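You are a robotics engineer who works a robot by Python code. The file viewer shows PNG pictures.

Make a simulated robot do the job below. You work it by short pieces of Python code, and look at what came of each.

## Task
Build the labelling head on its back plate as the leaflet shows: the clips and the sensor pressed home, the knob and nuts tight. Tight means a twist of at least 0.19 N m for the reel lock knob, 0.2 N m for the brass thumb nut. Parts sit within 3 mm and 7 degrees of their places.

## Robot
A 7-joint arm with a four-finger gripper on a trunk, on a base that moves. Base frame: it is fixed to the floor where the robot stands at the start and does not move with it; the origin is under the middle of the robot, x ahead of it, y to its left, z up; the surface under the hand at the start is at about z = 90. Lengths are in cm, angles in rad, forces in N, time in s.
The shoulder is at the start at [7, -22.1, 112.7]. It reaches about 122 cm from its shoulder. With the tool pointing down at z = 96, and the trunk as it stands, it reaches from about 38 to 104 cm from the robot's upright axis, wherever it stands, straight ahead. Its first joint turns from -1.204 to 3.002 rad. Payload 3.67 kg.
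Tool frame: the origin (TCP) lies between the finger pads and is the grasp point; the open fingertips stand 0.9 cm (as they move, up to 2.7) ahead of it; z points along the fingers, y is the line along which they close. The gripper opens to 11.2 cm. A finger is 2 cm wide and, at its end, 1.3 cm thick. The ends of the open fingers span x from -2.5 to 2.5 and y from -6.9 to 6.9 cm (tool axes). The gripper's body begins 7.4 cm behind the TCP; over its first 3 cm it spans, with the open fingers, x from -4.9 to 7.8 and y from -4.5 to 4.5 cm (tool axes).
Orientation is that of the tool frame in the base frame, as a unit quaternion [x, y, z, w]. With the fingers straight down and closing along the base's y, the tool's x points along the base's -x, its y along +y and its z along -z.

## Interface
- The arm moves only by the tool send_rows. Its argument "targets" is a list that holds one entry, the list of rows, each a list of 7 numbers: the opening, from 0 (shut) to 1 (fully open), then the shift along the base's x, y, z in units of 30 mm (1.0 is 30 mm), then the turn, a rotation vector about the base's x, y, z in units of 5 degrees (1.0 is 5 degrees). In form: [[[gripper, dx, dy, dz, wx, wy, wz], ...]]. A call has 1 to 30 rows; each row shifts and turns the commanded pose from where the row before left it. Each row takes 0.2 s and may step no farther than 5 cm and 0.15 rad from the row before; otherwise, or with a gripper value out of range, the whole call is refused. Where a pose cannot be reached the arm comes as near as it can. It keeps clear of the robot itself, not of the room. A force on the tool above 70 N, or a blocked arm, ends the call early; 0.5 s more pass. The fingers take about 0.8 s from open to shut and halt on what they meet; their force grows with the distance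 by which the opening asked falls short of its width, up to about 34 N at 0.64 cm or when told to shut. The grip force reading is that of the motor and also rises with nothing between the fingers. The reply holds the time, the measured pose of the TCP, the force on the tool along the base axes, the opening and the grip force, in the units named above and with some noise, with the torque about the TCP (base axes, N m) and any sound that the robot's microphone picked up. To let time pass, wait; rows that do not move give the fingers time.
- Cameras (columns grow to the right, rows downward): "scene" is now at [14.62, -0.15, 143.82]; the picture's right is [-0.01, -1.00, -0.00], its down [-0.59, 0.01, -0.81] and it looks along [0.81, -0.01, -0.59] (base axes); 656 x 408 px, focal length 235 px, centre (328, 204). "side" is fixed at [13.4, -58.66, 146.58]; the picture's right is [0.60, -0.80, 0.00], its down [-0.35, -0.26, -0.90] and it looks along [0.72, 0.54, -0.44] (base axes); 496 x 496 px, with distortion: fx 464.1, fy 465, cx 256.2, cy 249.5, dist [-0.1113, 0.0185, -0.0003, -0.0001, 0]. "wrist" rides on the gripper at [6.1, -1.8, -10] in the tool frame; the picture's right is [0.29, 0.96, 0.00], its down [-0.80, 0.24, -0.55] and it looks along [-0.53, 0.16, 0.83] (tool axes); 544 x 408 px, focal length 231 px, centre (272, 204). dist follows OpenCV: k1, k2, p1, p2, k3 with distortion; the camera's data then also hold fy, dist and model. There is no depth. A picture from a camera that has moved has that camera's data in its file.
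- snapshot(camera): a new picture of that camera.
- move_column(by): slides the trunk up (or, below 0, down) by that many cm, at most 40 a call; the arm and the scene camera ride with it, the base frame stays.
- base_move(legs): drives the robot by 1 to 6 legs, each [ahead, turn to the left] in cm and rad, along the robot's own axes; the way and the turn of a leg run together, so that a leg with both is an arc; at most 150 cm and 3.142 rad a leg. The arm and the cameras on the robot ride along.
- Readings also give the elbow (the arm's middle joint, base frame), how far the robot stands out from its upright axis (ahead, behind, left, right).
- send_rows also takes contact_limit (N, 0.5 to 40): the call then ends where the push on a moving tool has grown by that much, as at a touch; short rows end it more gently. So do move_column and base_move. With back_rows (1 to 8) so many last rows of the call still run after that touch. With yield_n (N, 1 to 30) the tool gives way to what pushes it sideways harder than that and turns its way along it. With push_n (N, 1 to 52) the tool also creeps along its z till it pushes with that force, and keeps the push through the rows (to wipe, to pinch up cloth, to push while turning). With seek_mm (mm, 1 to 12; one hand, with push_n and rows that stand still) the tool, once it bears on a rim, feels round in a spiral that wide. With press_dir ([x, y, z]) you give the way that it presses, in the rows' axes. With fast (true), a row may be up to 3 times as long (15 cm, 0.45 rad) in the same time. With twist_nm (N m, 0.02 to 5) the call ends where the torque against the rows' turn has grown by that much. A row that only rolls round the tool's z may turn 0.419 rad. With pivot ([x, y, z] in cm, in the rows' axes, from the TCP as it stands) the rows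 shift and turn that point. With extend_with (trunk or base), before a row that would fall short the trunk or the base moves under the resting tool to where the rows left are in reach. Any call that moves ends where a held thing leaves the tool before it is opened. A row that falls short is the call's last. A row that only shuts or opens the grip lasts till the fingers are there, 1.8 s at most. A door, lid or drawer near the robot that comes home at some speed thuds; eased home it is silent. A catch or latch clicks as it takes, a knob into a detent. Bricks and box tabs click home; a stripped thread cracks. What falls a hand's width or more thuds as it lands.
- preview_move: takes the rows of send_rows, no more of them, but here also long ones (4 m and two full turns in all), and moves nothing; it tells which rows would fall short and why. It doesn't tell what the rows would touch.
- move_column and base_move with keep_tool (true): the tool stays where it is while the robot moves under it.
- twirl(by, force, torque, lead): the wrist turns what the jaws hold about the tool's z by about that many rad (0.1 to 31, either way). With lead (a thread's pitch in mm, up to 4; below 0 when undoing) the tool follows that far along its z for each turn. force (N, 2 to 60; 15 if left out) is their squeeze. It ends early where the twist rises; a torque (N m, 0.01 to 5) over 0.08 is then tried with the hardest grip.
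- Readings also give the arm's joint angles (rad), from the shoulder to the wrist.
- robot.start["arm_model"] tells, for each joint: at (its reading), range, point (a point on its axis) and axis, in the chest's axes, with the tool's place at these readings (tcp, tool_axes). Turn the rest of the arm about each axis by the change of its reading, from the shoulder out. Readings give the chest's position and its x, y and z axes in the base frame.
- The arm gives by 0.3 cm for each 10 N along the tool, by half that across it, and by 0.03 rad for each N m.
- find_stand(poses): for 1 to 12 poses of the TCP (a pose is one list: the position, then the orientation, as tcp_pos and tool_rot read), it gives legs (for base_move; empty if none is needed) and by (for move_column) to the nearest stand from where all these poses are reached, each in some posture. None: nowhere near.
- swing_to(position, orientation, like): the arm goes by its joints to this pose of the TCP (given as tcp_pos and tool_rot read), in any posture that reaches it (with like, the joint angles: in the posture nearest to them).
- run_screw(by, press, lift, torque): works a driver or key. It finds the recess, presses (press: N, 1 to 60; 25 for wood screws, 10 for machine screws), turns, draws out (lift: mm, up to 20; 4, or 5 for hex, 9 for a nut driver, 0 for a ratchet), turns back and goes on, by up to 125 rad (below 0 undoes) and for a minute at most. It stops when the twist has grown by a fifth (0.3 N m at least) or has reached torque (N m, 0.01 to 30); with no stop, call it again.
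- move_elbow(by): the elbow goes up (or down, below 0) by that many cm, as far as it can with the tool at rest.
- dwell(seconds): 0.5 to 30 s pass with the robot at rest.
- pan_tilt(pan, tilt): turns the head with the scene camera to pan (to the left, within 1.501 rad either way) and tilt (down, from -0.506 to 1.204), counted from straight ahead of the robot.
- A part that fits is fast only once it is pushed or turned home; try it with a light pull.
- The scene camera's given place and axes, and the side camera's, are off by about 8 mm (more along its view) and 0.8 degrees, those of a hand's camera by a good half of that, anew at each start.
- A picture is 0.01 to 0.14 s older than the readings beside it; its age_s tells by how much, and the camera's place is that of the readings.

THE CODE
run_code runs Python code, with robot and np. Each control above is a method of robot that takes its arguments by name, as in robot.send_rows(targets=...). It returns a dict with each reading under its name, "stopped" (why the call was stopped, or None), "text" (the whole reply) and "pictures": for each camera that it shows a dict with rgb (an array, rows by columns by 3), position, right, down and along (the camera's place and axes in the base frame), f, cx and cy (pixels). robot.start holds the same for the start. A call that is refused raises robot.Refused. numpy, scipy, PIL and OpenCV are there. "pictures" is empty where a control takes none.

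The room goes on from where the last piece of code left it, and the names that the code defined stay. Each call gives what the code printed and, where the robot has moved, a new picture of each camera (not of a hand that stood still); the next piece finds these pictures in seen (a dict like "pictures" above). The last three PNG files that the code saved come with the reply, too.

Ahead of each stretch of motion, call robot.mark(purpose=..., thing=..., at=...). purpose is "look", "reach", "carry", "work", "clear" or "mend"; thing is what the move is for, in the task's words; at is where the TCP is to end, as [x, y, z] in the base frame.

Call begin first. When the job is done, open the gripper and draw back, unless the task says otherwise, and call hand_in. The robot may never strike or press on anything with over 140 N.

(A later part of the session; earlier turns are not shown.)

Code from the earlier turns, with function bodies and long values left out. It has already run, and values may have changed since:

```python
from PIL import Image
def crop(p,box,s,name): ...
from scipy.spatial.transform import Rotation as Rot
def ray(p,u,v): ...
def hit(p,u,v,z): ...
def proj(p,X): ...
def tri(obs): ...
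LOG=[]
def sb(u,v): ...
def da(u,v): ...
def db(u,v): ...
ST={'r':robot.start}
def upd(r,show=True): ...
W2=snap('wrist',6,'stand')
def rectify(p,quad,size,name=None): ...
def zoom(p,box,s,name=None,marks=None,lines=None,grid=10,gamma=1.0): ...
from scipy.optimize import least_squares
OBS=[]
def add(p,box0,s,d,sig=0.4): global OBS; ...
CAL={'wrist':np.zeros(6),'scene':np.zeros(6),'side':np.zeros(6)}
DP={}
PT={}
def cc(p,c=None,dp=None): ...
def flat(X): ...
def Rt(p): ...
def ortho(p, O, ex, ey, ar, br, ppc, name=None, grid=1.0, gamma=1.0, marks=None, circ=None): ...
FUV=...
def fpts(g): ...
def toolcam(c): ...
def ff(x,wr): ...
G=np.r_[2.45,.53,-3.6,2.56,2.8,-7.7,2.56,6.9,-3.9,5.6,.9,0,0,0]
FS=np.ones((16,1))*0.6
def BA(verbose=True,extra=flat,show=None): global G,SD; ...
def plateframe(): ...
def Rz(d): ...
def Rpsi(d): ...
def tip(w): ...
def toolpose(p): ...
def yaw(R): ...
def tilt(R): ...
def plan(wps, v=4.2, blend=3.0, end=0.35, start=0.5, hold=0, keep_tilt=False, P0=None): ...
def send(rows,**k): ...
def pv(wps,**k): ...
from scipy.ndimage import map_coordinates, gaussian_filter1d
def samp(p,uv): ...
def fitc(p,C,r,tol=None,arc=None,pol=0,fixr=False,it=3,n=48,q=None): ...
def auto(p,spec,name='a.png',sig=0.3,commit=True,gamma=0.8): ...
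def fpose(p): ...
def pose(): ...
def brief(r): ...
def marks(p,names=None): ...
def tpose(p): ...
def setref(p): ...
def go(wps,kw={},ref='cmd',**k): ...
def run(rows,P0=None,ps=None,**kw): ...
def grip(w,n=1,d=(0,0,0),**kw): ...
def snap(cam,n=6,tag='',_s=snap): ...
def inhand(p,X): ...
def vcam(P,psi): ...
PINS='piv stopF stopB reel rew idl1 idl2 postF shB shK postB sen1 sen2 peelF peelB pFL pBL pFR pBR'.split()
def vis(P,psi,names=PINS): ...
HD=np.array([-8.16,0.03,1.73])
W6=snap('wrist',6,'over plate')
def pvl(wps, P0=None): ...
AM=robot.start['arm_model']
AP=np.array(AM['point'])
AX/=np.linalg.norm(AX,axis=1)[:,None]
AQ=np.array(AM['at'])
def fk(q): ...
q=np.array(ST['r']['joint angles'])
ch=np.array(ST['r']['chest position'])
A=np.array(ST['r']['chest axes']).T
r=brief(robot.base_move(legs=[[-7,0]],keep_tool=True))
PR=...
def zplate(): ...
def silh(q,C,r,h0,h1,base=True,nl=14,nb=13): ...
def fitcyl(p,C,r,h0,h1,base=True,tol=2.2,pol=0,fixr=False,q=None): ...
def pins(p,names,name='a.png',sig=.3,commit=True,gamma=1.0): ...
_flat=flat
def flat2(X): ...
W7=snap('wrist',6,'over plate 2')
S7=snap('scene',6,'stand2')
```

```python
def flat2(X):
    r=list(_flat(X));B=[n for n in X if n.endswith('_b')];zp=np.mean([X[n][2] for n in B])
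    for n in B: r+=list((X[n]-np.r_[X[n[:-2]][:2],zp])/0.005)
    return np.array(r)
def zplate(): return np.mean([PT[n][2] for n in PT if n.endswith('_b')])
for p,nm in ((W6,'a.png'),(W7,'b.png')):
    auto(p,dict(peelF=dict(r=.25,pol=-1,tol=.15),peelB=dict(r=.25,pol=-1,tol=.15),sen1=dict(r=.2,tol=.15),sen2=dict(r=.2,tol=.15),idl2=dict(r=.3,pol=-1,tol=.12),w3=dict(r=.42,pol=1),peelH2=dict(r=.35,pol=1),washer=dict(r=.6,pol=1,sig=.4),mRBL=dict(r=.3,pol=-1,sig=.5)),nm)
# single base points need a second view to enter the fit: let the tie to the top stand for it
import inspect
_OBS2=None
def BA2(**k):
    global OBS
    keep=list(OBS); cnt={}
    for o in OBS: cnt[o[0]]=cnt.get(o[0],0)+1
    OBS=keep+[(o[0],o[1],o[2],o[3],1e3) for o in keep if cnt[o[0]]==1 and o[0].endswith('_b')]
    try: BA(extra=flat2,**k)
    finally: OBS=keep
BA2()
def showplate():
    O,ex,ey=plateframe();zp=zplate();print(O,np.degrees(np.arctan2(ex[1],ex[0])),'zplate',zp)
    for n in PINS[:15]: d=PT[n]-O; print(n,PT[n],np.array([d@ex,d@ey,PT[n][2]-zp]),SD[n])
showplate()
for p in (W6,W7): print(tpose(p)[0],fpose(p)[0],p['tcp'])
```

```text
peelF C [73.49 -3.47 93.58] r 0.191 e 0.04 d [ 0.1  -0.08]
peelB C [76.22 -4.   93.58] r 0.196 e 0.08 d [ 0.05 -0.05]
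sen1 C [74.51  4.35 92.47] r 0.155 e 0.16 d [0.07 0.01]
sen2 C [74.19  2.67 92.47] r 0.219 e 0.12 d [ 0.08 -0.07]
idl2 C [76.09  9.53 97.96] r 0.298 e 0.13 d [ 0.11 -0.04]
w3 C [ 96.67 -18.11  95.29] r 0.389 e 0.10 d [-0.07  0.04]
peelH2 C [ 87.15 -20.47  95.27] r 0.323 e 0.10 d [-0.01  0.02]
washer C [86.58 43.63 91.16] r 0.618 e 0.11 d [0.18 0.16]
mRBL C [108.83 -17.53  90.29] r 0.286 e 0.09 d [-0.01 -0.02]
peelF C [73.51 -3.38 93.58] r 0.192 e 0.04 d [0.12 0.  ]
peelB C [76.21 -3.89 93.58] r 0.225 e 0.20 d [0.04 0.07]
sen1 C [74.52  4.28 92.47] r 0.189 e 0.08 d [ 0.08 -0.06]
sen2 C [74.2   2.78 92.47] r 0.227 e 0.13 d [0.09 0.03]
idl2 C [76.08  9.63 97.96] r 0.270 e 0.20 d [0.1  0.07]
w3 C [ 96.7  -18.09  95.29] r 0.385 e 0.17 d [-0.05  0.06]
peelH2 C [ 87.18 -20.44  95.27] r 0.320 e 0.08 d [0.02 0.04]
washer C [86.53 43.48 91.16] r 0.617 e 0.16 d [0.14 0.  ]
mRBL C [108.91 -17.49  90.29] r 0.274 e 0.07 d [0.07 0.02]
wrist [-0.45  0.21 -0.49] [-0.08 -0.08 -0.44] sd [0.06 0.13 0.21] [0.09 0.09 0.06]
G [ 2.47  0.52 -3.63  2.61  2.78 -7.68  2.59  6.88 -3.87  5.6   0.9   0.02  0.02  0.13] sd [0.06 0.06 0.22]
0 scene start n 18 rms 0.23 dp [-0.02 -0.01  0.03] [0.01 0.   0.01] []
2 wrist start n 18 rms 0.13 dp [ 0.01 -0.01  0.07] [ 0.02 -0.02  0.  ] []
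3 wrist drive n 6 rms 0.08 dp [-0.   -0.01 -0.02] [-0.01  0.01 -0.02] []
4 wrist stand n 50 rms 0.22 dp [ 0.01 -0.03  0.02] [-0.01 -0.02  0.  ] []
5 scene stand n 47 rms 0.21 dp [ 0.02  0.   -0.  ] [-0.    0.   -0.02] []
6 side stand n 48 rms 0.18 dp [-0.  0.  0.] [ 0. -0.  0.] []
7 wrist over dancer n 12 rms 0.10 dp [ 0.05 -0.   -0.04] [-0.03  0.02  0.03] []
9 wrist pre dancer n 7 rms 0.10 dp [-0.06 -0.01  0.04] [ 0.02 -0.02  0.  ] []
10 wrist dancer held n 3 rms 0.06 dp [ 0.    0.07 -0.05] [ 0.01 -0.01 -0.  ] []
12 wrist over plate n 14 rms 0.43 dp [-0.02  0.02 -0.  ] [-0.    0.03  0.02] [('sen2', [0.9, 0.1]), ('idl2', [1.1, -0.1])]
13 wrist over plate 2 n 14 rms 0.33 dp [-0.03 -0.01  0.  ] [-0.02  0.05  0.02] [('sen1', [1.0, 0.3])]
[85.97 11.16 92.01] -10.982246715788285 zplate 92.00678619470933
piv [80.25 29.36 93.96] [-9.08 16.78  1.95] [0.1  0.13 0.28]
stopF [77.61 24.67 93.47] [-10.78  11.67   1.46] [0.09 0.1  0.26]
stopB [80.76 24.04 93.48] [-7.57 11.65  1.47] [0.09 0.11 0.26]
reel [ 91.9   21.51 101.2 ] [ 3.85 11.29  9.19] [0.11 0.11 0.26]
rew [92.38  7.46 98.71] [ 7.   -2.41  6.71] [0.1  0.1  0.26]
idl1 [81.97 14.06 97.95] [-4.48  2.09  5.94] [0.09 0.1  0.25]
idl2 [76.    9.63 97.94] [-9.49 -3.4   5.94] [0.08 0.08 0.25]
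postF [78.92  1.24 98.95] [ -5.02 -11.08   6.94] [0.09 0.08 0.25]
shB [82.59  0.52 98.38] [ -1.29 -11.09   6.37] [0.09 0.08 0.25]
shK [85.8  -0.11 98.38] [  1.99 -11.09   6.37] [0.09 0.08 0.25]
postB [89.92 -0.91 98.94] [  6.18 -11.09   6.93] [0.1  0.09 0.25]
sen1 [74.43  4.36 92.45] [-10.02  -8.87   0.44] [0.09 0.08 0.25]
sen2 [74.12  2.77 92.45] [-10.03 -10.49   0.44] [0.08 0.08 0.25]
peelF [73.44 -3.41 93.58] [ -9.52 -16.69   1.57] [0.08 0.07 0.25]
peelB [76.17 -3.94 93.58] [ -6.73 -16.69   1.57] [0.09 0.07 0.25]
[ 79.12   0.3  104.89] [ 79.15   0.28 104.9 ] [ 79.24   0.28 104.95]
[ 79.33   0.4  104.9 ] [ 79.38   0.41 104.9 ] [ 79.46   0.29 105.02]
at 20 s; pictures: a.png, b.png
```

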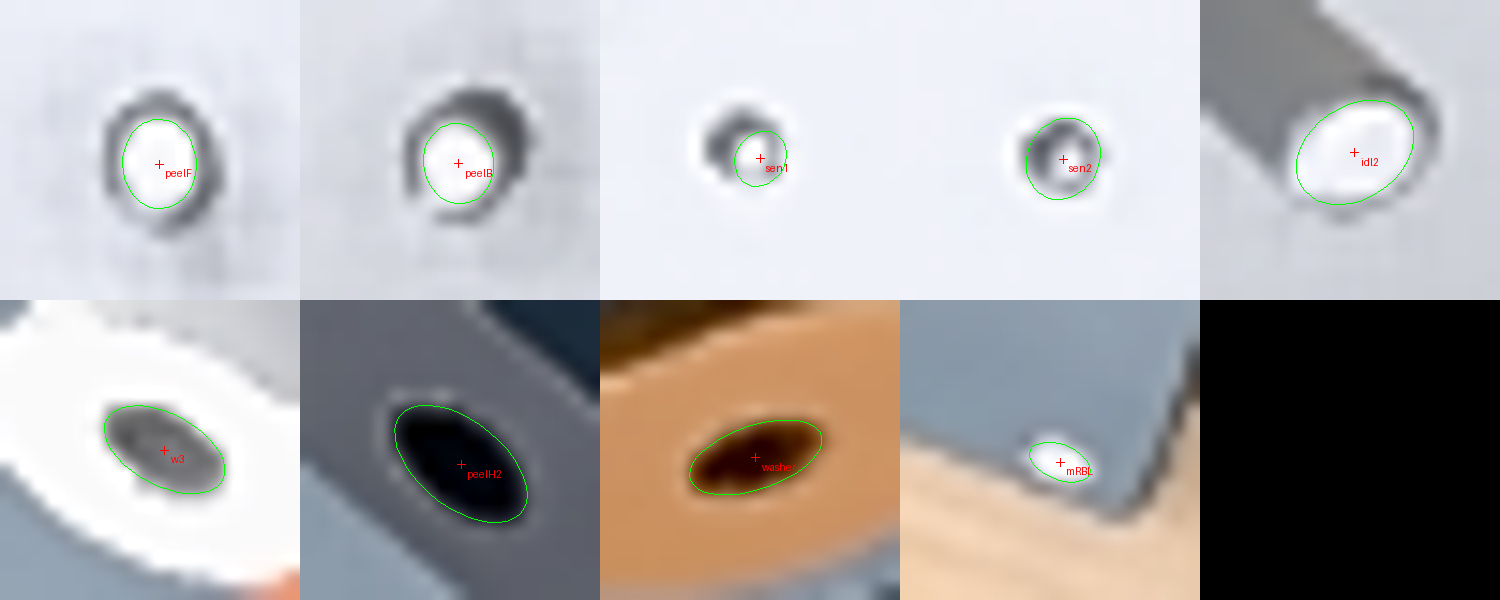

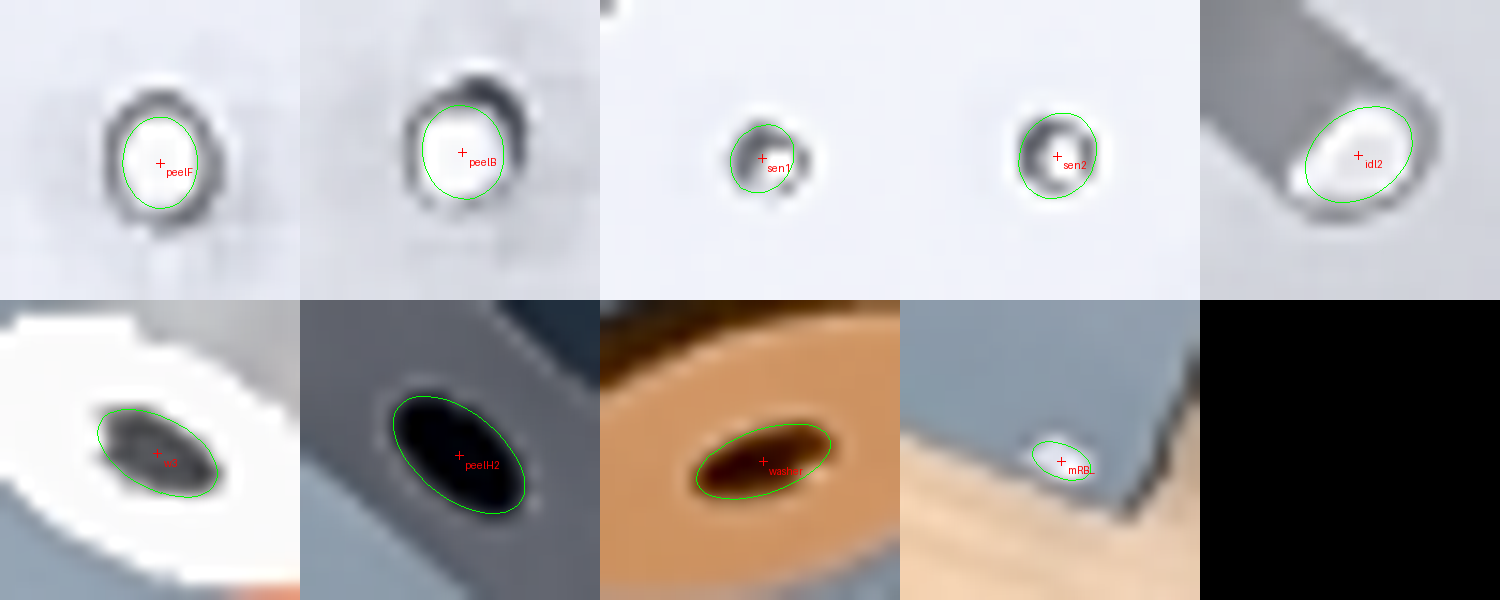

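```python
GROUPS=[['mRFL','mRFR','mRBL','mRBR','mLFL','mLFR','mLBL','mLBR'],['pFL','pFR','pBL','pBR'],['br1','br2','br3','br4'],['w1','w2','w3'],['idl1','idl2'],['shB','shK'],['postF','postB'],['nutF','nutB'],['peelH1','peelH2'],['c1','c2','c3','c4'],['peelF','peelB'],['stopF','stopB'],['sen1','sen2']]
TIES=[]   # (a,b,sigma): same x,y
def BA(show=None,verbose=True,it=4):
    global G,SD
    cnt={}
    for o in OBS: cnt[o[0]]=cnt.get(o[0],0)+1
    tied={t[0] for t in TIES}
    names=sorted(n for n in cnt if cnt[n]>=2 or n.endswith('_b') or n in tied)
    ob=[o for o in OBS if o[0] in names]; ids=sorted({o[1] for o in ob})
    for n in names:
        if n not in PT: PT[n]=tri([(cc(LOG[o[1]]),o[2],o[3]) for o in ob if o[0]==n])[0]
    cams=['wrist','scene','side'];o1=32;o2=o1+6*len(ids);ni={n:k for k,n in enumerate(names)}
    x=np.concatenate([CAL[c] for c in cams]+[G]+[DP.get(i,np.zeros(6)) for i in ids]+[PT[n] for n in names]).astype(float);N=len(x)
    by={i:[o for o in ob if o[1]==i] for i in ids}
    for itr in range(it):
        H=np.zeros((N,N));b=np.zeros(N);E={}
        def acc(cols,J,r):
            H[np.ix_(cols,cols)]+=J.T@J; b[cols]+=J.T@r
        def lin(cols,coef,tgt,s):
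            J=np.array([coef],float)/s; acc(cols,J,J@x[cols]-tgt/s)
        for k,i in enumerate(ids):
            p=LOG[i];ci=cams.index(p['cam']);cols=list(range(6*ci,6*ci+6))+list(range(o1+6*k,o1+6*k+6));v=x[cols]
            idx=np.array([ni[o[0]] for o in by[i]]);X=x[o2:].reshape(-1,3)[idx];uv=np.array([o[2:4] for o in by[i]]);sg=np.array([o[4] for o in by[i]])
            q=cc(p,v[:6],v[6:]);u0=proj(q,X);e=u0-uv;E[i]=e
            Jc=np.stack([(proj(cc(p,(v+d)[:6],(v+d)[6:]),X)-u0)/1e-5 for d in np.eye(12)*1e-5],-1)
            Jx=np.stack([(proj(q,X+d)-u0)/1e-5 for d in np.eye(3)*1e-5],-1)
            w=1/sg/np.sqrt(1+(np.linalg.norm(e,axis=1)/sg/2.5)**2)
            for m in range(len(idx)): acc(cols+list(range(o2+3*idx[m],o2+3*idx[m]+3)),np.c_[Jc[m],Jx[m]]*w[m],e[m]*w[m])
            s=p.get('sp',(0.07,0.0015)) if p['cam']!='side' else (0.001,0.00001)
            for j in range(6): lin([o1+6*k+j],[1],0,s[j//3])
        for j,s in enumerate([.4,.4,.5,.007,.007,.007]+[.6,.6,1,.012,.012,.012]*2): lin([j],[1],0,s)
        cols=list(range(6))+list(range(18,32));v=x[cols];fF=lambda v:((proj(toolcam(v[:6]),fpts(v[6:17])+v[17:])-FUV)/FS).ravel()
        r0=fF(v);acc(cols,np.stack([(fF(v+d)-r0)/1e-5 for d in np.eye(20)*1e-5],-1),r0)
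        lin([27],[1],5.6,.06);lin([28],[1],.9,.01);lin([29],[1],0,.06);lin([30],[1],0,.06);lin([31],[1],0.13,.1)
        B=[n for n in names if n.endswith('_b')]
        for g,s in [(g,.03) for g in GROUPS]+[(B,.005)]:
            g=[n for n in g if n in ni]
            for a in g[1:]: lin([o2+3*ni[a]+2,o2+3*ni[g[0]]+2],[1,-1],0,s)
        for a,c,s in [(n,n[:-2],.005) for n in B]+TIES:
            if a in ni and c in ni:
                for j in range(2): lin([o2+3*ni[a]+j,o2+3*ni[c]+j],[1,-1],0,s)
        H+=np.eye(N)*1e-4
        dx=-np.linalg.solve(H,b);x+=dx
    G=x[18:32]
    for k,c in enumerate(cams): CAL[c]=x[6*k:6*k+6]
    for k,i in enumerate(ids): DP[i]=x[o1+6*k:o1+6*k+6]
    for k,n in enumerate(names): PT[n]=x[o2+3*k:o2+3*k+3].copy()
    sd=np.sqrt(np.diag(np.linalg.inv(H)));SD={n:sd[o2+3*k:o2+3*k+3] for k,n in enumerate(names)}
    if verbose:
        print('wrist',CAL['wrist'][:3],np.degrees(CAL['wrist'][3:]),'delta',G[11:],'last step %.3f'%np.abs(dx).max())
        for i in ids:
            e=E[i];bad=[(o[0],np.round(ee,1).tolist()) for o,ee in zip(by[i],e) if np.abs(ee).max()>2.5*o[4]]
            if show is None or i>=show: print(i,LOG[i]['cam'],LOG[i]['tag'],'n',len(e),'rms %.2f'%np.sqrt((e**2).mean()),'dp',DP[i][:3],np.degrees(DP[i][3:]),bad)
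# the tiny sensor pins' tops were poorly fitted in these two pictures
OBS=[(o[0],o[1],o[2],o[3],0.7) if (o[0] in('sen1','sen2') and o[1] in (12,13)) else o for o in OBS]
BA(it=6);showplate()
for p in (W6,W7): print(tpose(p)[0],fpose(p)[0],p['tcp'])
```

```text
wrist [-0.43  0.21 -0.47] [-0.03 -0.13 -0.43] delta [0.02 0.02 0.16] last step 0.000
0 scene start n 18 rms 0.23 dp [-0.03 -0.    0.03] [ 0.03 -0.    0.02] []
2 wrist start n 18 rms 0.13 dp [0.01 0.01 0.07] [ 0.05 -0.03  0.  ] []
3 wrist drive n 6 rms 0.10 dp [ 0.02 -0.02 -0.04] [-0.02 -0.01 -0.03] []
4 wrist stand n 41 rms 0.15 dp [ 0.04 -0.04  0.02] [ 0.01 -0.01 -0.01] []
5 scene stand n 47 rms 0.14 dp [ 0.02 -0.01 -0.  ] [-0.01  0.01 -0.02] []
6 side stand n 48 rms 0.18 dp [ 0. -0. -0.] [ 0.  0. -0.] []
7 wrist over dancer n 12 rms 0.10 dp [ 0.05 -0.   -0.04] [-0.02  0.02  0.02] []
9 wrist pre dancer n 7 rms 0.11 dp [-0.06 -0.02  0.03] [ 0.03 -0.02 -0.  ] []
10 wrist dancer held n 3 rms 0.06 dp [-0.    0.06 -0.05] [ 0. -0.  0.] []
12 wrist over plate n 14 rms 0.17 dp [-0.03  0.07  0.01] [-0.08 -0.02 -0.01] []
13 wrist over plate 2 n 14 rms 0.22 dp [-0.03 -0.06  0.01] [0.04 0.01 0.05] []
[85.98 11.13 91.99] -11.017934003896064 zplate 92.16269746897233
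piv [80.17 29.08 94.05] [-9.13 16.51  1.89] [0.1  0.12 0.2 ]
stopF [77.64 24.5  93.47] [-10.74  11.53   1.31] [0.09 0.1  0.17]
stopB [80.77 23.88 93.48] [-7.55 11.53  1.32] [0.09 0.1  0.17]
reel [ 91.88  21.36 101.23] [ 3.84 11.17  9.06] [0.1  0.11 0.17]
rew [92.36  7.37 98.73] [ 6.98 -2.47  6.57] [0.1  0.09 0.18]
idl1 [81.98 13.97 97.95] [-4.46  2.02  5.79] [0.09 0.09 0.16]
idl2 [76.03  9.57 97.95] [-9.47 -3.43  5.79] [0.08 0.08 0.16]
postF [78.92  1.17 98.93] [ -5.02 -11.13   6.77] [0.09 0.07 0.16]
shB [82.59  0.46 98.35] [ -1.29 -11.12   6.19] [0.09 0.08 0.17]
shK [85.8  -0.16 98.35] [  1.98 -11.12   6.19] [0.09 0.08 0.17]
postB [89.9  -0.96 98.93] [  6.16 -11.12   6.77] [0.1  0.08 0.16]
sen1 [74.46  4.33 92.46] [-10.01  -8.88   0.3 ] [0.08 0.08 0.17]
sen2 [74.15  2.73 92.46] [-10.01 -10.5    0.3 ] [0.08 0.08 0.17]
peelF [73.45 -3.43 93.54] [ -9.51 -16.69   1.38] [0.08 0.07 0.17]
peelB [76.18 -3.96 93.55] [ -6.73 -16.69   1.38] [0.08 0.07 0.17]
[ 79.12   0.34 104.88] [ 79.14   0.28 104.87] [ 79.24   0.28 104.95]
[ 79.34   0.36 104.89] [ 79.37   0.41 104.88] [ 79.46   0.29 105.02]
at 20 s; pictures: none, as the robot has not moved
```

```python
def go(wps,kw={},ref='cmd',check=True,**k):
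    P0=ST['cmd'] if (ref=='cmd' and ST.get('cmd') is not None) else pose()
    rows,ps=plan(wps,P0=P0,**k)
    if check:
        rr=rows if len(rows)<=30 else [list(np.r_[rows[i][0],np.sum([x[1:] for x in rows[i:i+2]],0)].astype(float)) for i in range(0,len(rows),2)]
        t=robot.preview_move(targets=[[[float(a) for a in x] for x in rr]])['text']
        if 'every row is in reach' not in t: raise RuntimeError('not moved: '+t)
    return run(rows,P0,ps,**kw)
def run(rows,P0=None,ps=None,**kw):
    if P0 is None: P0=ST['cmd'] if ST.get('cmd') is not None else pose()
    P,R=P0
    for i in range(0,len(rows),30):
        ch=[[float(a) for a in x] for x in rows[i:i+30]]
        r=robot.send_rows(targets=[ch],**kw); ST['g']=ch[-1][0]
        short='out of reach' in r['text']
        if r['stopped'] or short: break
    for x in rows: P=P+3*np.array(x[1:4]); R=Rot.from_rotvec(np.radians(5*np.array(x[4:7]))).as_matrix()@R
    free=not r['stopped'] and not short and not any(a in kw for a in ('push_n','yield_n'))
    ST['cmd']=(P,R) if free else None
    if free and ps is not None: ST['psi']=ps
    brief(r)
    if free: print('   cmd',P,'meas-cmd',pose()[0]-P)
    return r
setref(W7)
d=(PT['stopF']+PT['stopB'])/2-PT['piv'];psD=np.degrees(np.arctan2(-d[1],-d[0]));TD=PT['piv']-Rpsi(psD)@HD;print(psD,TD)
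r=go([([TD[0],TD[1]-1,103.5],psD-6,0),([TD[0],TD[1],99.5],psD,0),([TD[0],TD[1],97.8],psD,0)],blend=[3,1],hold=1)
W8=snap('wrist',6,'over pivot'); zoom(W8,(0,0,544,310),2.8,'a.png',marks=marks(W8),grid=20)
S8=snap('scene',6);zoom(S8,(300,230,400,310),12,'b.png');D8=snap('side',6);zoom(D8,(110,200,210,290),12,'c.png')
```

```text
78.8602262232463 [78.62 21.07 95.78]
t22.7 P [78.78 21.02 97.87] psi 78.81 tilt [ 0.04 -0.14] F [-0.9, 0.4, -1.8] T [-0.04, 0.03, -0.02] w 2.4 gf 34.0 j7 -1.32 | stop: None []
   cmd [78.62 21.07 97.8 ] meas-cmd [ 0.16 -0.05  0.07]
at 23 s; pictures: scene, wrist, side, a.png, b.png, c.png
```

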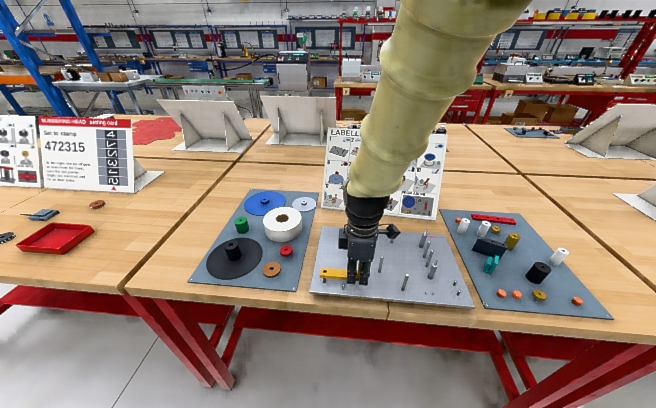

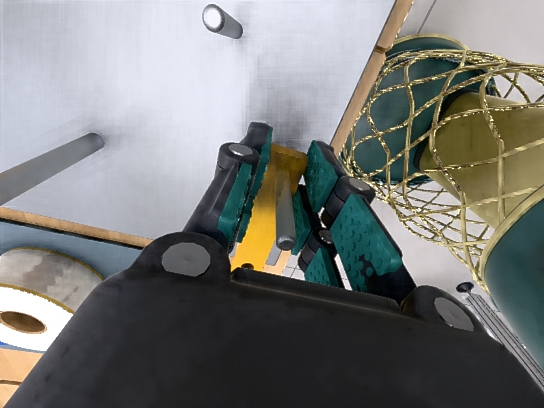

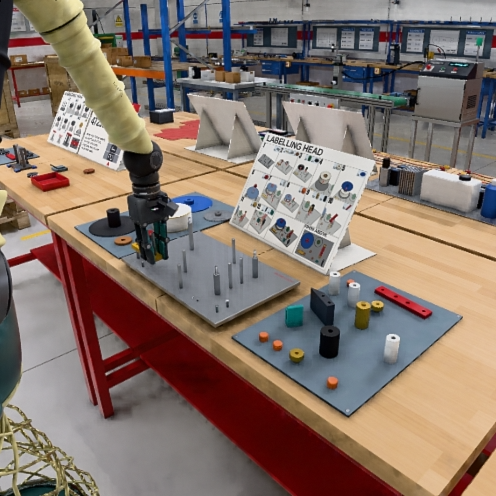

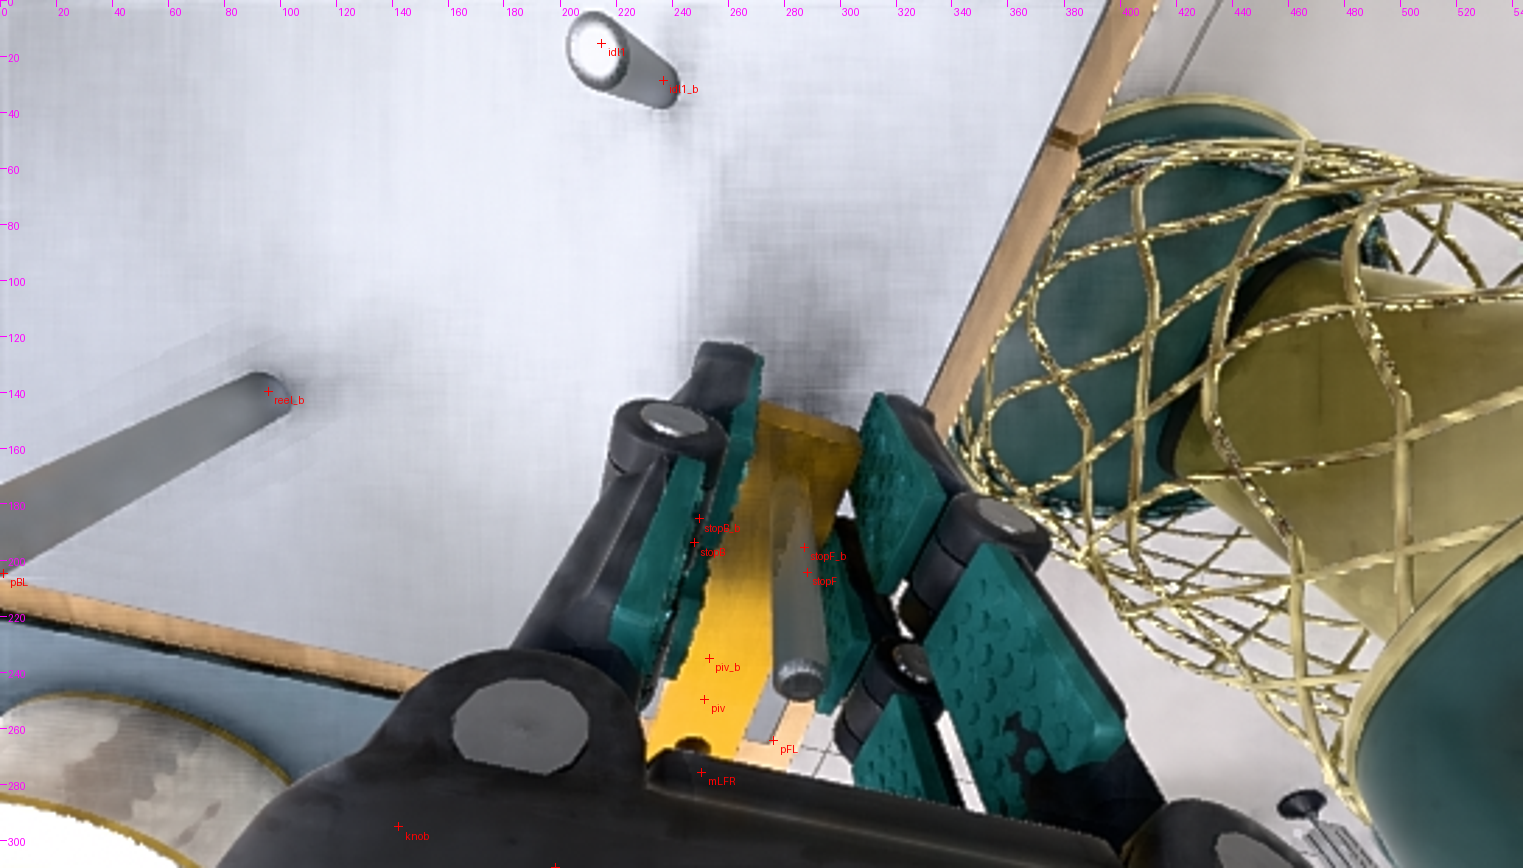

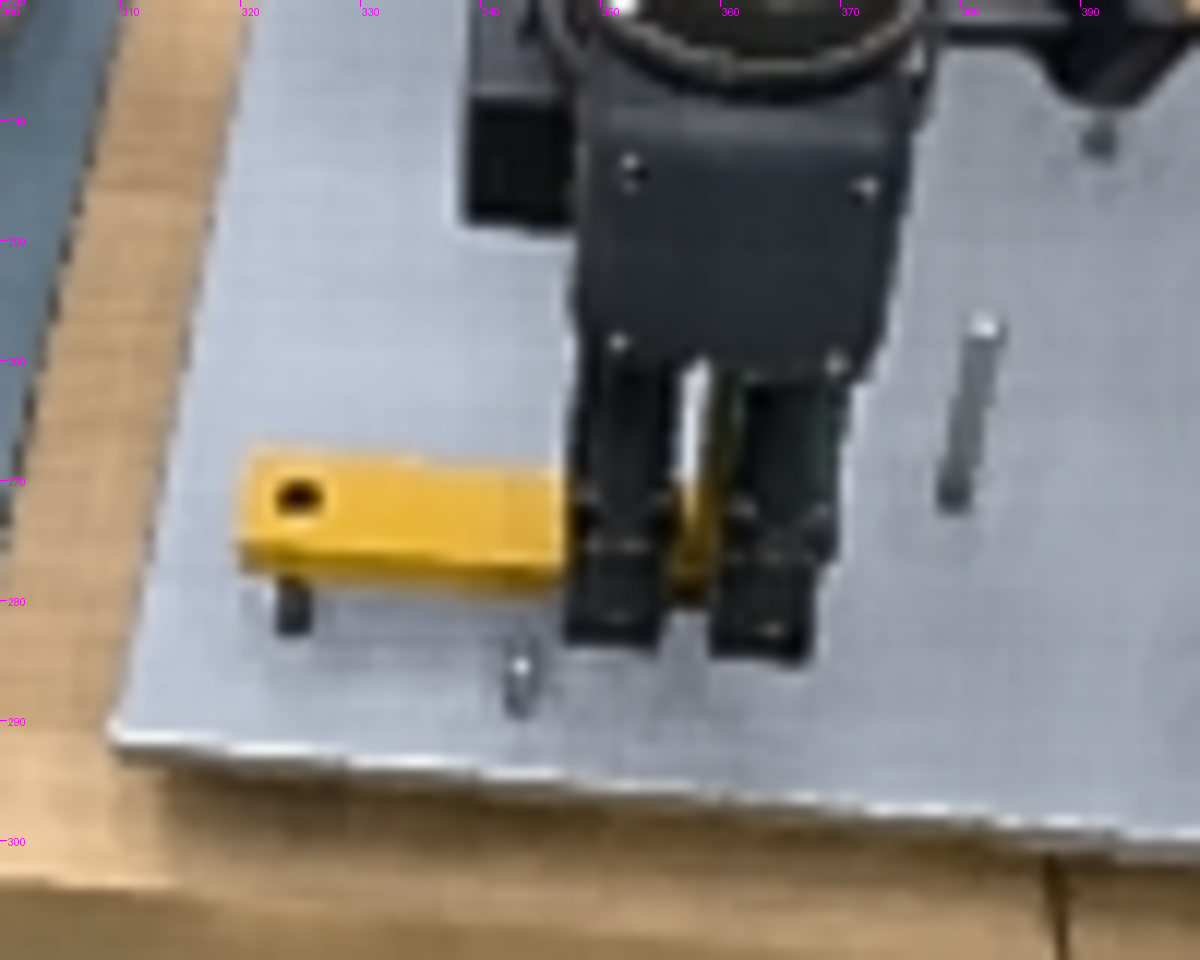

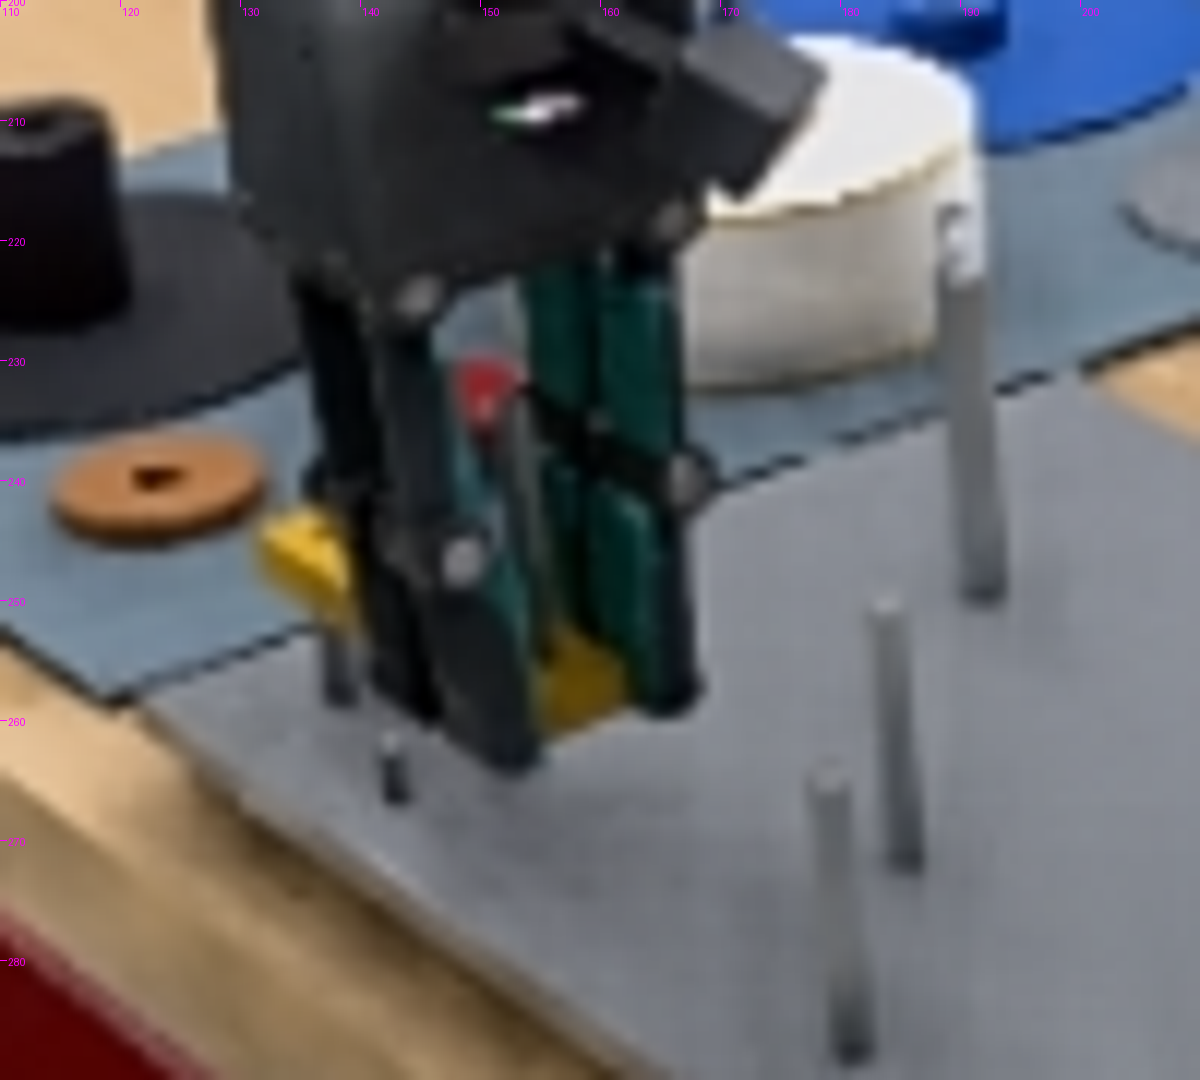

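```python
PR.update(piv=.49,stopF=.29,stopB=.29,reel=.59,rew=.39,idl1=.39,idl2=.39,postF=.69,postB=.69,shB=.39,shK=.39,sen1=.2,sen2=.2)
pins(W8,[('idl1',dict(tol=4,h1=5)),('reel',dict(tol=4,h1=6))],'a.png')
auto(W8,dict(idl1=dict(r=.39,pol=1,tol=.15)),'b.png',sig=.5)
add(W8,(0,0),2.8,dict(pFL=(771,741)),0.8)
BA(show=W8['id'])
P,R=tpose(W8);print(P,yaw(R),tilt(R),W8['tcp'])
o=auto(W8,dict(dpin=dict(C=P+R@[.26,.03,-4.13],r=.37,tol=.08),dhole=dict(C=P+R@HD,r=.5,pol=1,fixr=True,arc=(200,330))),'c.png',commit=False)
for n in o: print(n,inhand(W8,o[n][0]))
print('hole',P+R@HD,'piv',PT['piv'],'stop mid in hand',inhand(W8,(PT['stopF']+PT['stopB'])/2))
```

```text
idl1 [82.04 14.06 92.16] r 0.395 e 0.07 d [0.06 0.09]
reel [91.93 21.45 92.16] r 0.588 e 0.07 d [0.05 0.1 ]
idl1 C [82.04 14.06 97.95] r 0.396 e 0.07 d [0.05 0.09]
wrist [-0.4   0.21 -0.47] [-0.05 -0.14 -0.43] delta [0.03 0.04 0.16] last step 0.000
15 wrist over pivot n 4 rms 0.07 dp [-0.02 -0.03  0.  ] [-0.01  0.01 -0.01] []
[78.74 20.98 97.87] 78.80684495786106 [ 0.04 -0.15] [78.79 21.01 98.07]
dpin C [ 78.69  20.7  102.  ] r 0.339 e 0.17 d [ 1.37 53.76]
dhole C [80.29 28.93 96.12] r 0.500 e 0.07 d [-5.4  63.27]
dpin [ 0.3  -0.02 -4.13]
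dhole [-8.11  0.02  1.73]
hole [80.29 28.99 96.12] piv [80.17 29.14 94.04] stop mid in hand [-3.31  0.17  4.4 ]
at 23 s; pictures: a.png, b.png, c.png
```

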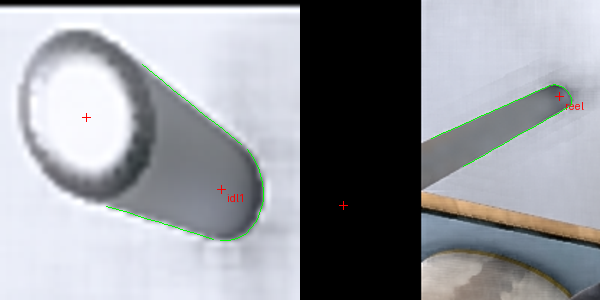

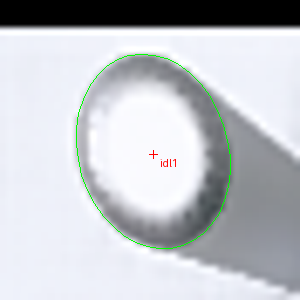

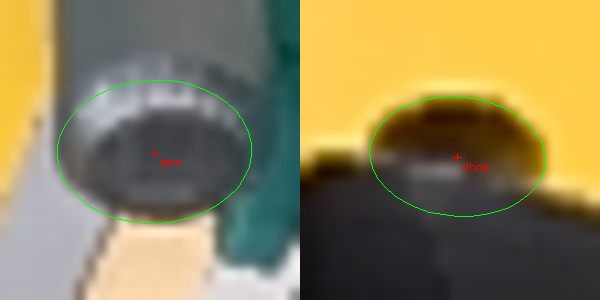

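```python
def down(dxy,dz,step=0.25,lim=4,dpsi=0,lead=2,lead_dz=0.2,g=None,rot=(0,0),**kw):
    # side correction in the first rows, then straight down by dz (positive)
    g=ST['g'] if g is None else g
    rows=[[g,dxy[0]/3/lead,dxy[1]/3/lead,-lead_dz/3/lead,rot[0]/5/lead,rot[1]/5/lead,dpsi/5/lead]]*lead
    n=int(np.ceil((dz-lead_dz)/step)); rows+=[[g,0,0,-(dz-lead_dz)/n/3,0,0,0]]*n
    return run(rows,contact_limit=lim,**kw)
r=down((-0.12,0.16),2.75)
W9=snap('wrist',6,'on pivot'); zoom(W9,(0,0,544,310),2.8,'a.png',marks=marks(W9),grid=20)
S9=snap('scene',6);zoom(S9,(300,230,400,310),12,'b.png')
```

```text
t24.5 P [78.61 21.16 97.06] psi 78.67 tilt [ 0.06 -0.19] F [-0.7, 0.3, -1.8] T [-0.05, 0.01, -0.02] w 2.4 gf 33.8 j7 -1.32 | stop: stopped in row 7: the force on the tool changed by as much as was asked; the commanded pose now lies on the row's line, as far along as the tool got ["stopped in row 7: the force on the tool changed by as much as was asked; the commanded pose now lies on the row's line, as far along as the tool got"]
at 25 s; pictures: scene, wrist, side, a.png, b.png
```

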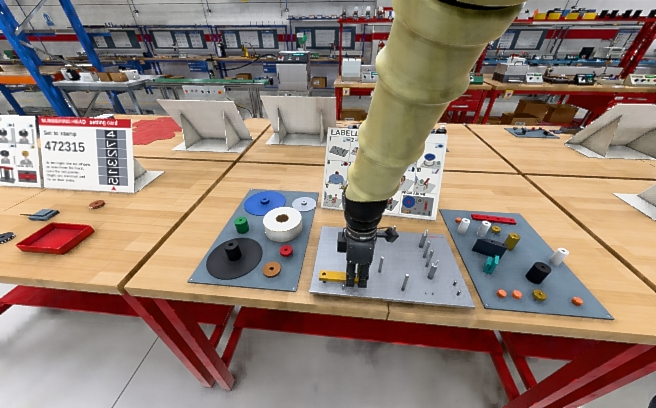

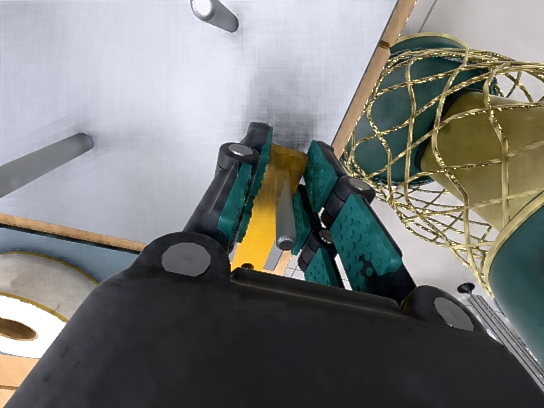

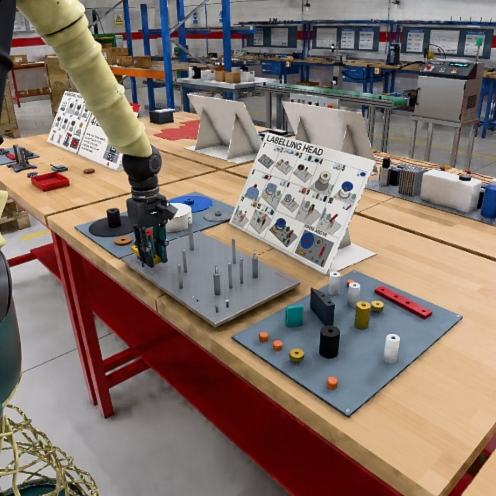

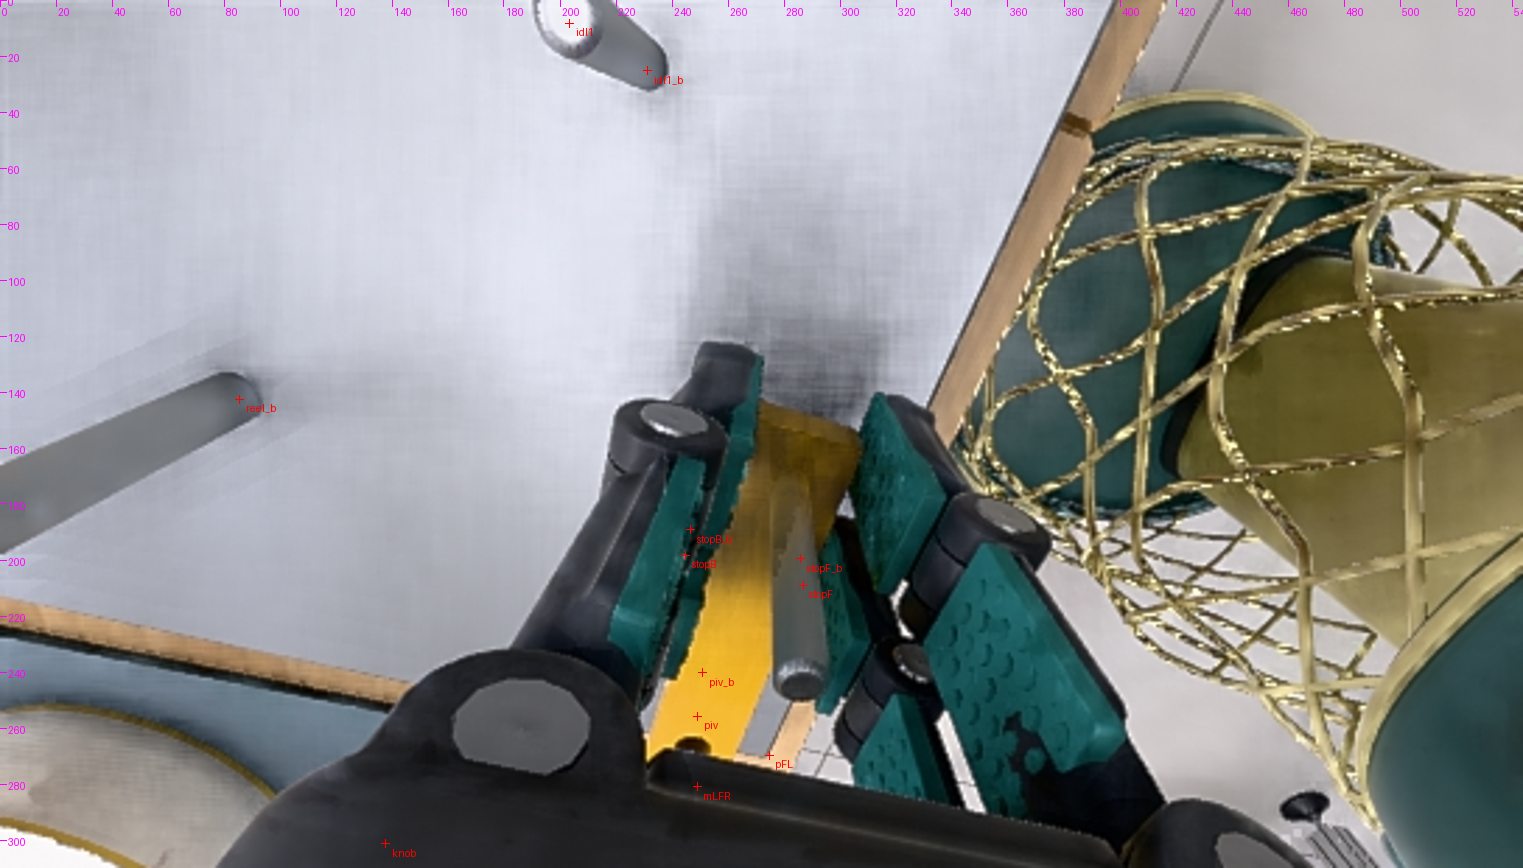

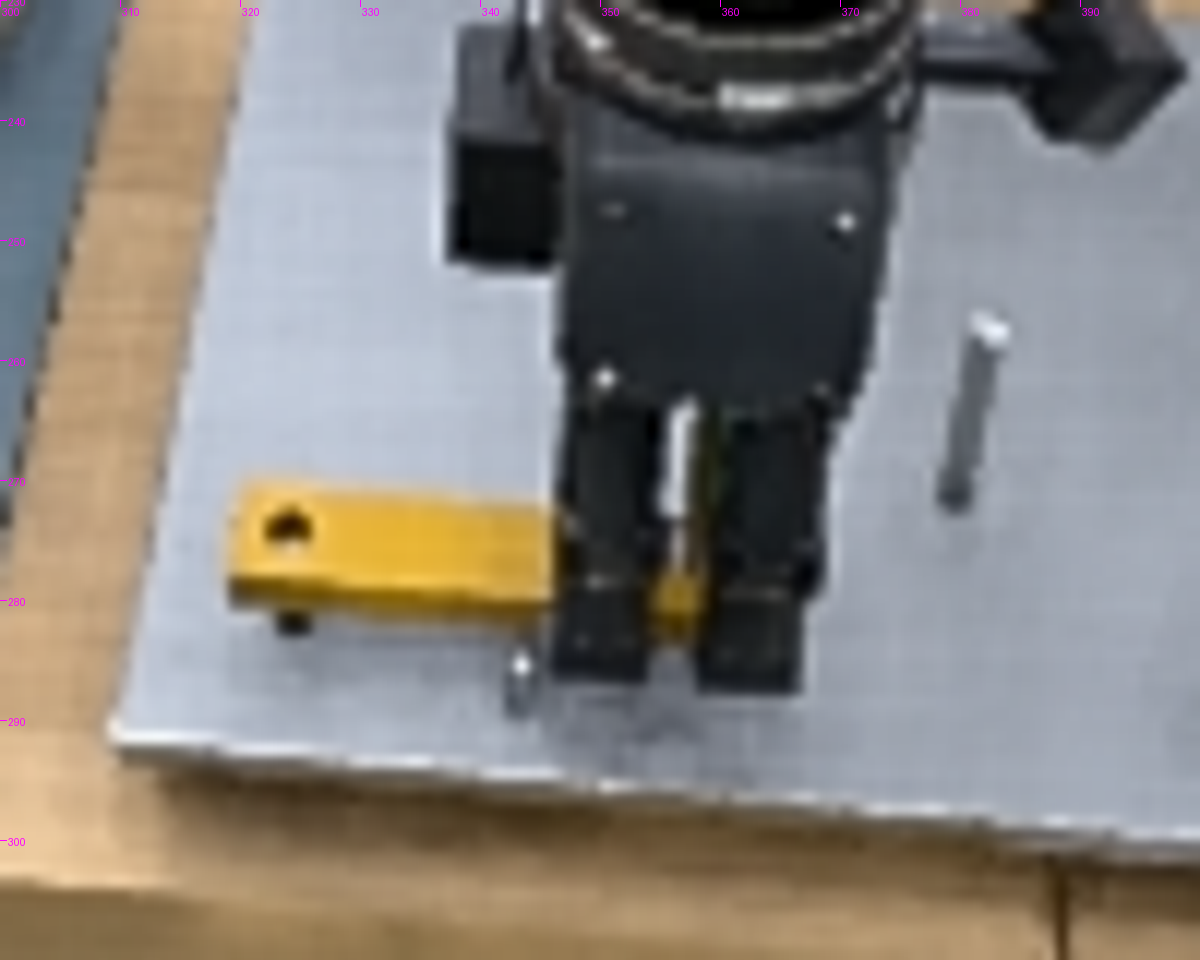

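```python
pins(W9,[('idl1',dict(tol=4,h1=4.5)),('reel',dict(tol=4,h1=5))],'a.png')
auto(W9,dict(idl1=dict(r=.39,pol=1,tol=.15,fixr=True,arc=(0,150))),'b.png',sig=.5)
add(W9,(0,0),2.8,dict(pFL=(767,757)),0.8)
for p in (S7,): pins(p,['piv','stopF','stopB','reel','idl1','idl2','rew'],'b.png',sig=.3)
for p in (S8,S9): pins(p,['stopF','idl1','idl2','postF','postB','shB','shK'],'c.png',sig=.3)
BA(show=W8['id']-2)
for w,s in ((W8,S8),(W9,S9)):
    P,R=tpose(w);Hh=P+R@HD;print(P,yaw(R),tilt(R),w['tcp'],'hole',Hh,'piv',PT['piv'])
    C,rr,e,_=fitc(s,Hh,.5,pol=1);print('scene hole',C,rr,e)
```

```text
idl1 [82.   13.94 92.15] r 0.395 e 0.09 d [ 0.01 -0.08]
reel [91.92 21.34 92.15] r 0.589 e 0.09 d [ 0.03 -0.08]
idl1 C [82.01 13.96 97.93] r 0.390 e 0.10 d [ 0.01 -0.07]
piv [80.05 29.11 92.15] r 0.383 e 0.03 d [-0.13 -0.03]
stopF [77.7  24.54 92.15] r 0.329 e 0.14 d [ 0.05 -0.01]
stopB [80.69 23.91 92.15] r 0.263 e 0.03 d [-0.09 -0.02]
reel [91.77 21.43 92.15] r 0.580 e 0.08 d [-0.12  0.01]
idl1 [81.95 14.01 92.15] r 0.382 e 0.11 d [-0.05 -0.02]
idl2 [75.95  9.6  92.15] r 0.386 e 0.11 d [-0.08 -0.01]
rew [92.32  7.39 92.15] r 0.400 e 0.08 d [-0.05 -0.03]
stopF [77.63 24.49 92.15] r 0.403 e 0.13 d [-0.01 -0.06]
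idl1 [81.91 14.03 92.15] r 0.388 e 0.09 d [-0.09  0.01]
idl2 [75.98  9.6  92.15] r 0.386 e 0.11 d [-0.05 -0.01]
postF [78.89  1.18 92.15] r 0.668 e 0.10 d [-0.04 -0.03]
postB [89.83 -0.95 92.15] r 0.658 e 0.11 d [-0.08 -0.02]
shB [82.56  0.48 92.15] r 0.368 e 0.12 d [-0.03 -0.02]
shK [85.73 -0.15 92.15] r 0.363 e 0.10 d [-0.08 -0.03]
stopF [77.56 24.56 92.15] r 0.350 e 0.10 d [-0.09  0.  ]
idl1 [81.94 14.01 92.15] r 0.381 e 0.08 d [-0.05 -0.01]
idl2 [75.98  9.61 92.15] r 0.379 e 0.12 d [-0.05 -0.  ]
postF [78.88  1.19 92.15] r 0.672 e 0.09 d [-0.05 -0.02]
postB [89.82 -0.93 92.15] r 0.660 e 0.12 d [-0.09 -0.01]
shB [82.55  0.49 92.15] r 0.371 e 0.09 d [-0.04 -0.01]
shK [85.72 -0.14 92.15] r 0.362 e 0.11 d [-0.08 -0.02]
wrist [-0.41  0.21 -0.46] [-0.06 -0.13 -0.44] delta [0.02 0.04 0.16] last step 0.000
13 wrist over plate 2 n 14 rms 0.22 dp [-0.02 -0.06  0.01] [0.04 0.01 0.05] []
14 scene stand2 n 7 rms 0.13 dp [0. 0. 0.] [ 0.   -0.01 -0.  ] []
15 wrist over pivot n 4 rms 0.15 dp [-0.02 -0.06  0.01] [-0.01  0.01 -0.03] []
16 scene  n 7 rms 0.06 dp [-0.    0.01  0.  ] [ 0.   -0.01  0.01] []
18 wrist on pivot n 4 rms 0.27 dp [-0.    0.04 -0.02] [ 0.02 -0.    0.04] []
19 scene  n 7 rms 0.05 dp [ 0.01 -0.    0.  ] [ 0.   -0.01  0.  ] []
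[78.75 20.96 97.88] 78.78688248177798 [ 0.04 -0.15] [78.79 21.01 98.07] hole [80.31 28.97 96.13] piv [80.18 29.12 94.05]
scene hole [80.31 28.96 96.13] 0.428823658073342 0.06399420946618345
[78.61 21.21 97.05] 78.70957653849428 [ 0.06 -0.17] [78.67 21.43 97.19] hole [80.18 29.21 95.29] piv [80.18 29.12 94.05]
scene hole [80.22 29.18 95.29] 0.4250175416210406 0.1636089761141779
at 25 s; pictures: a.png, b.png, c.png
```

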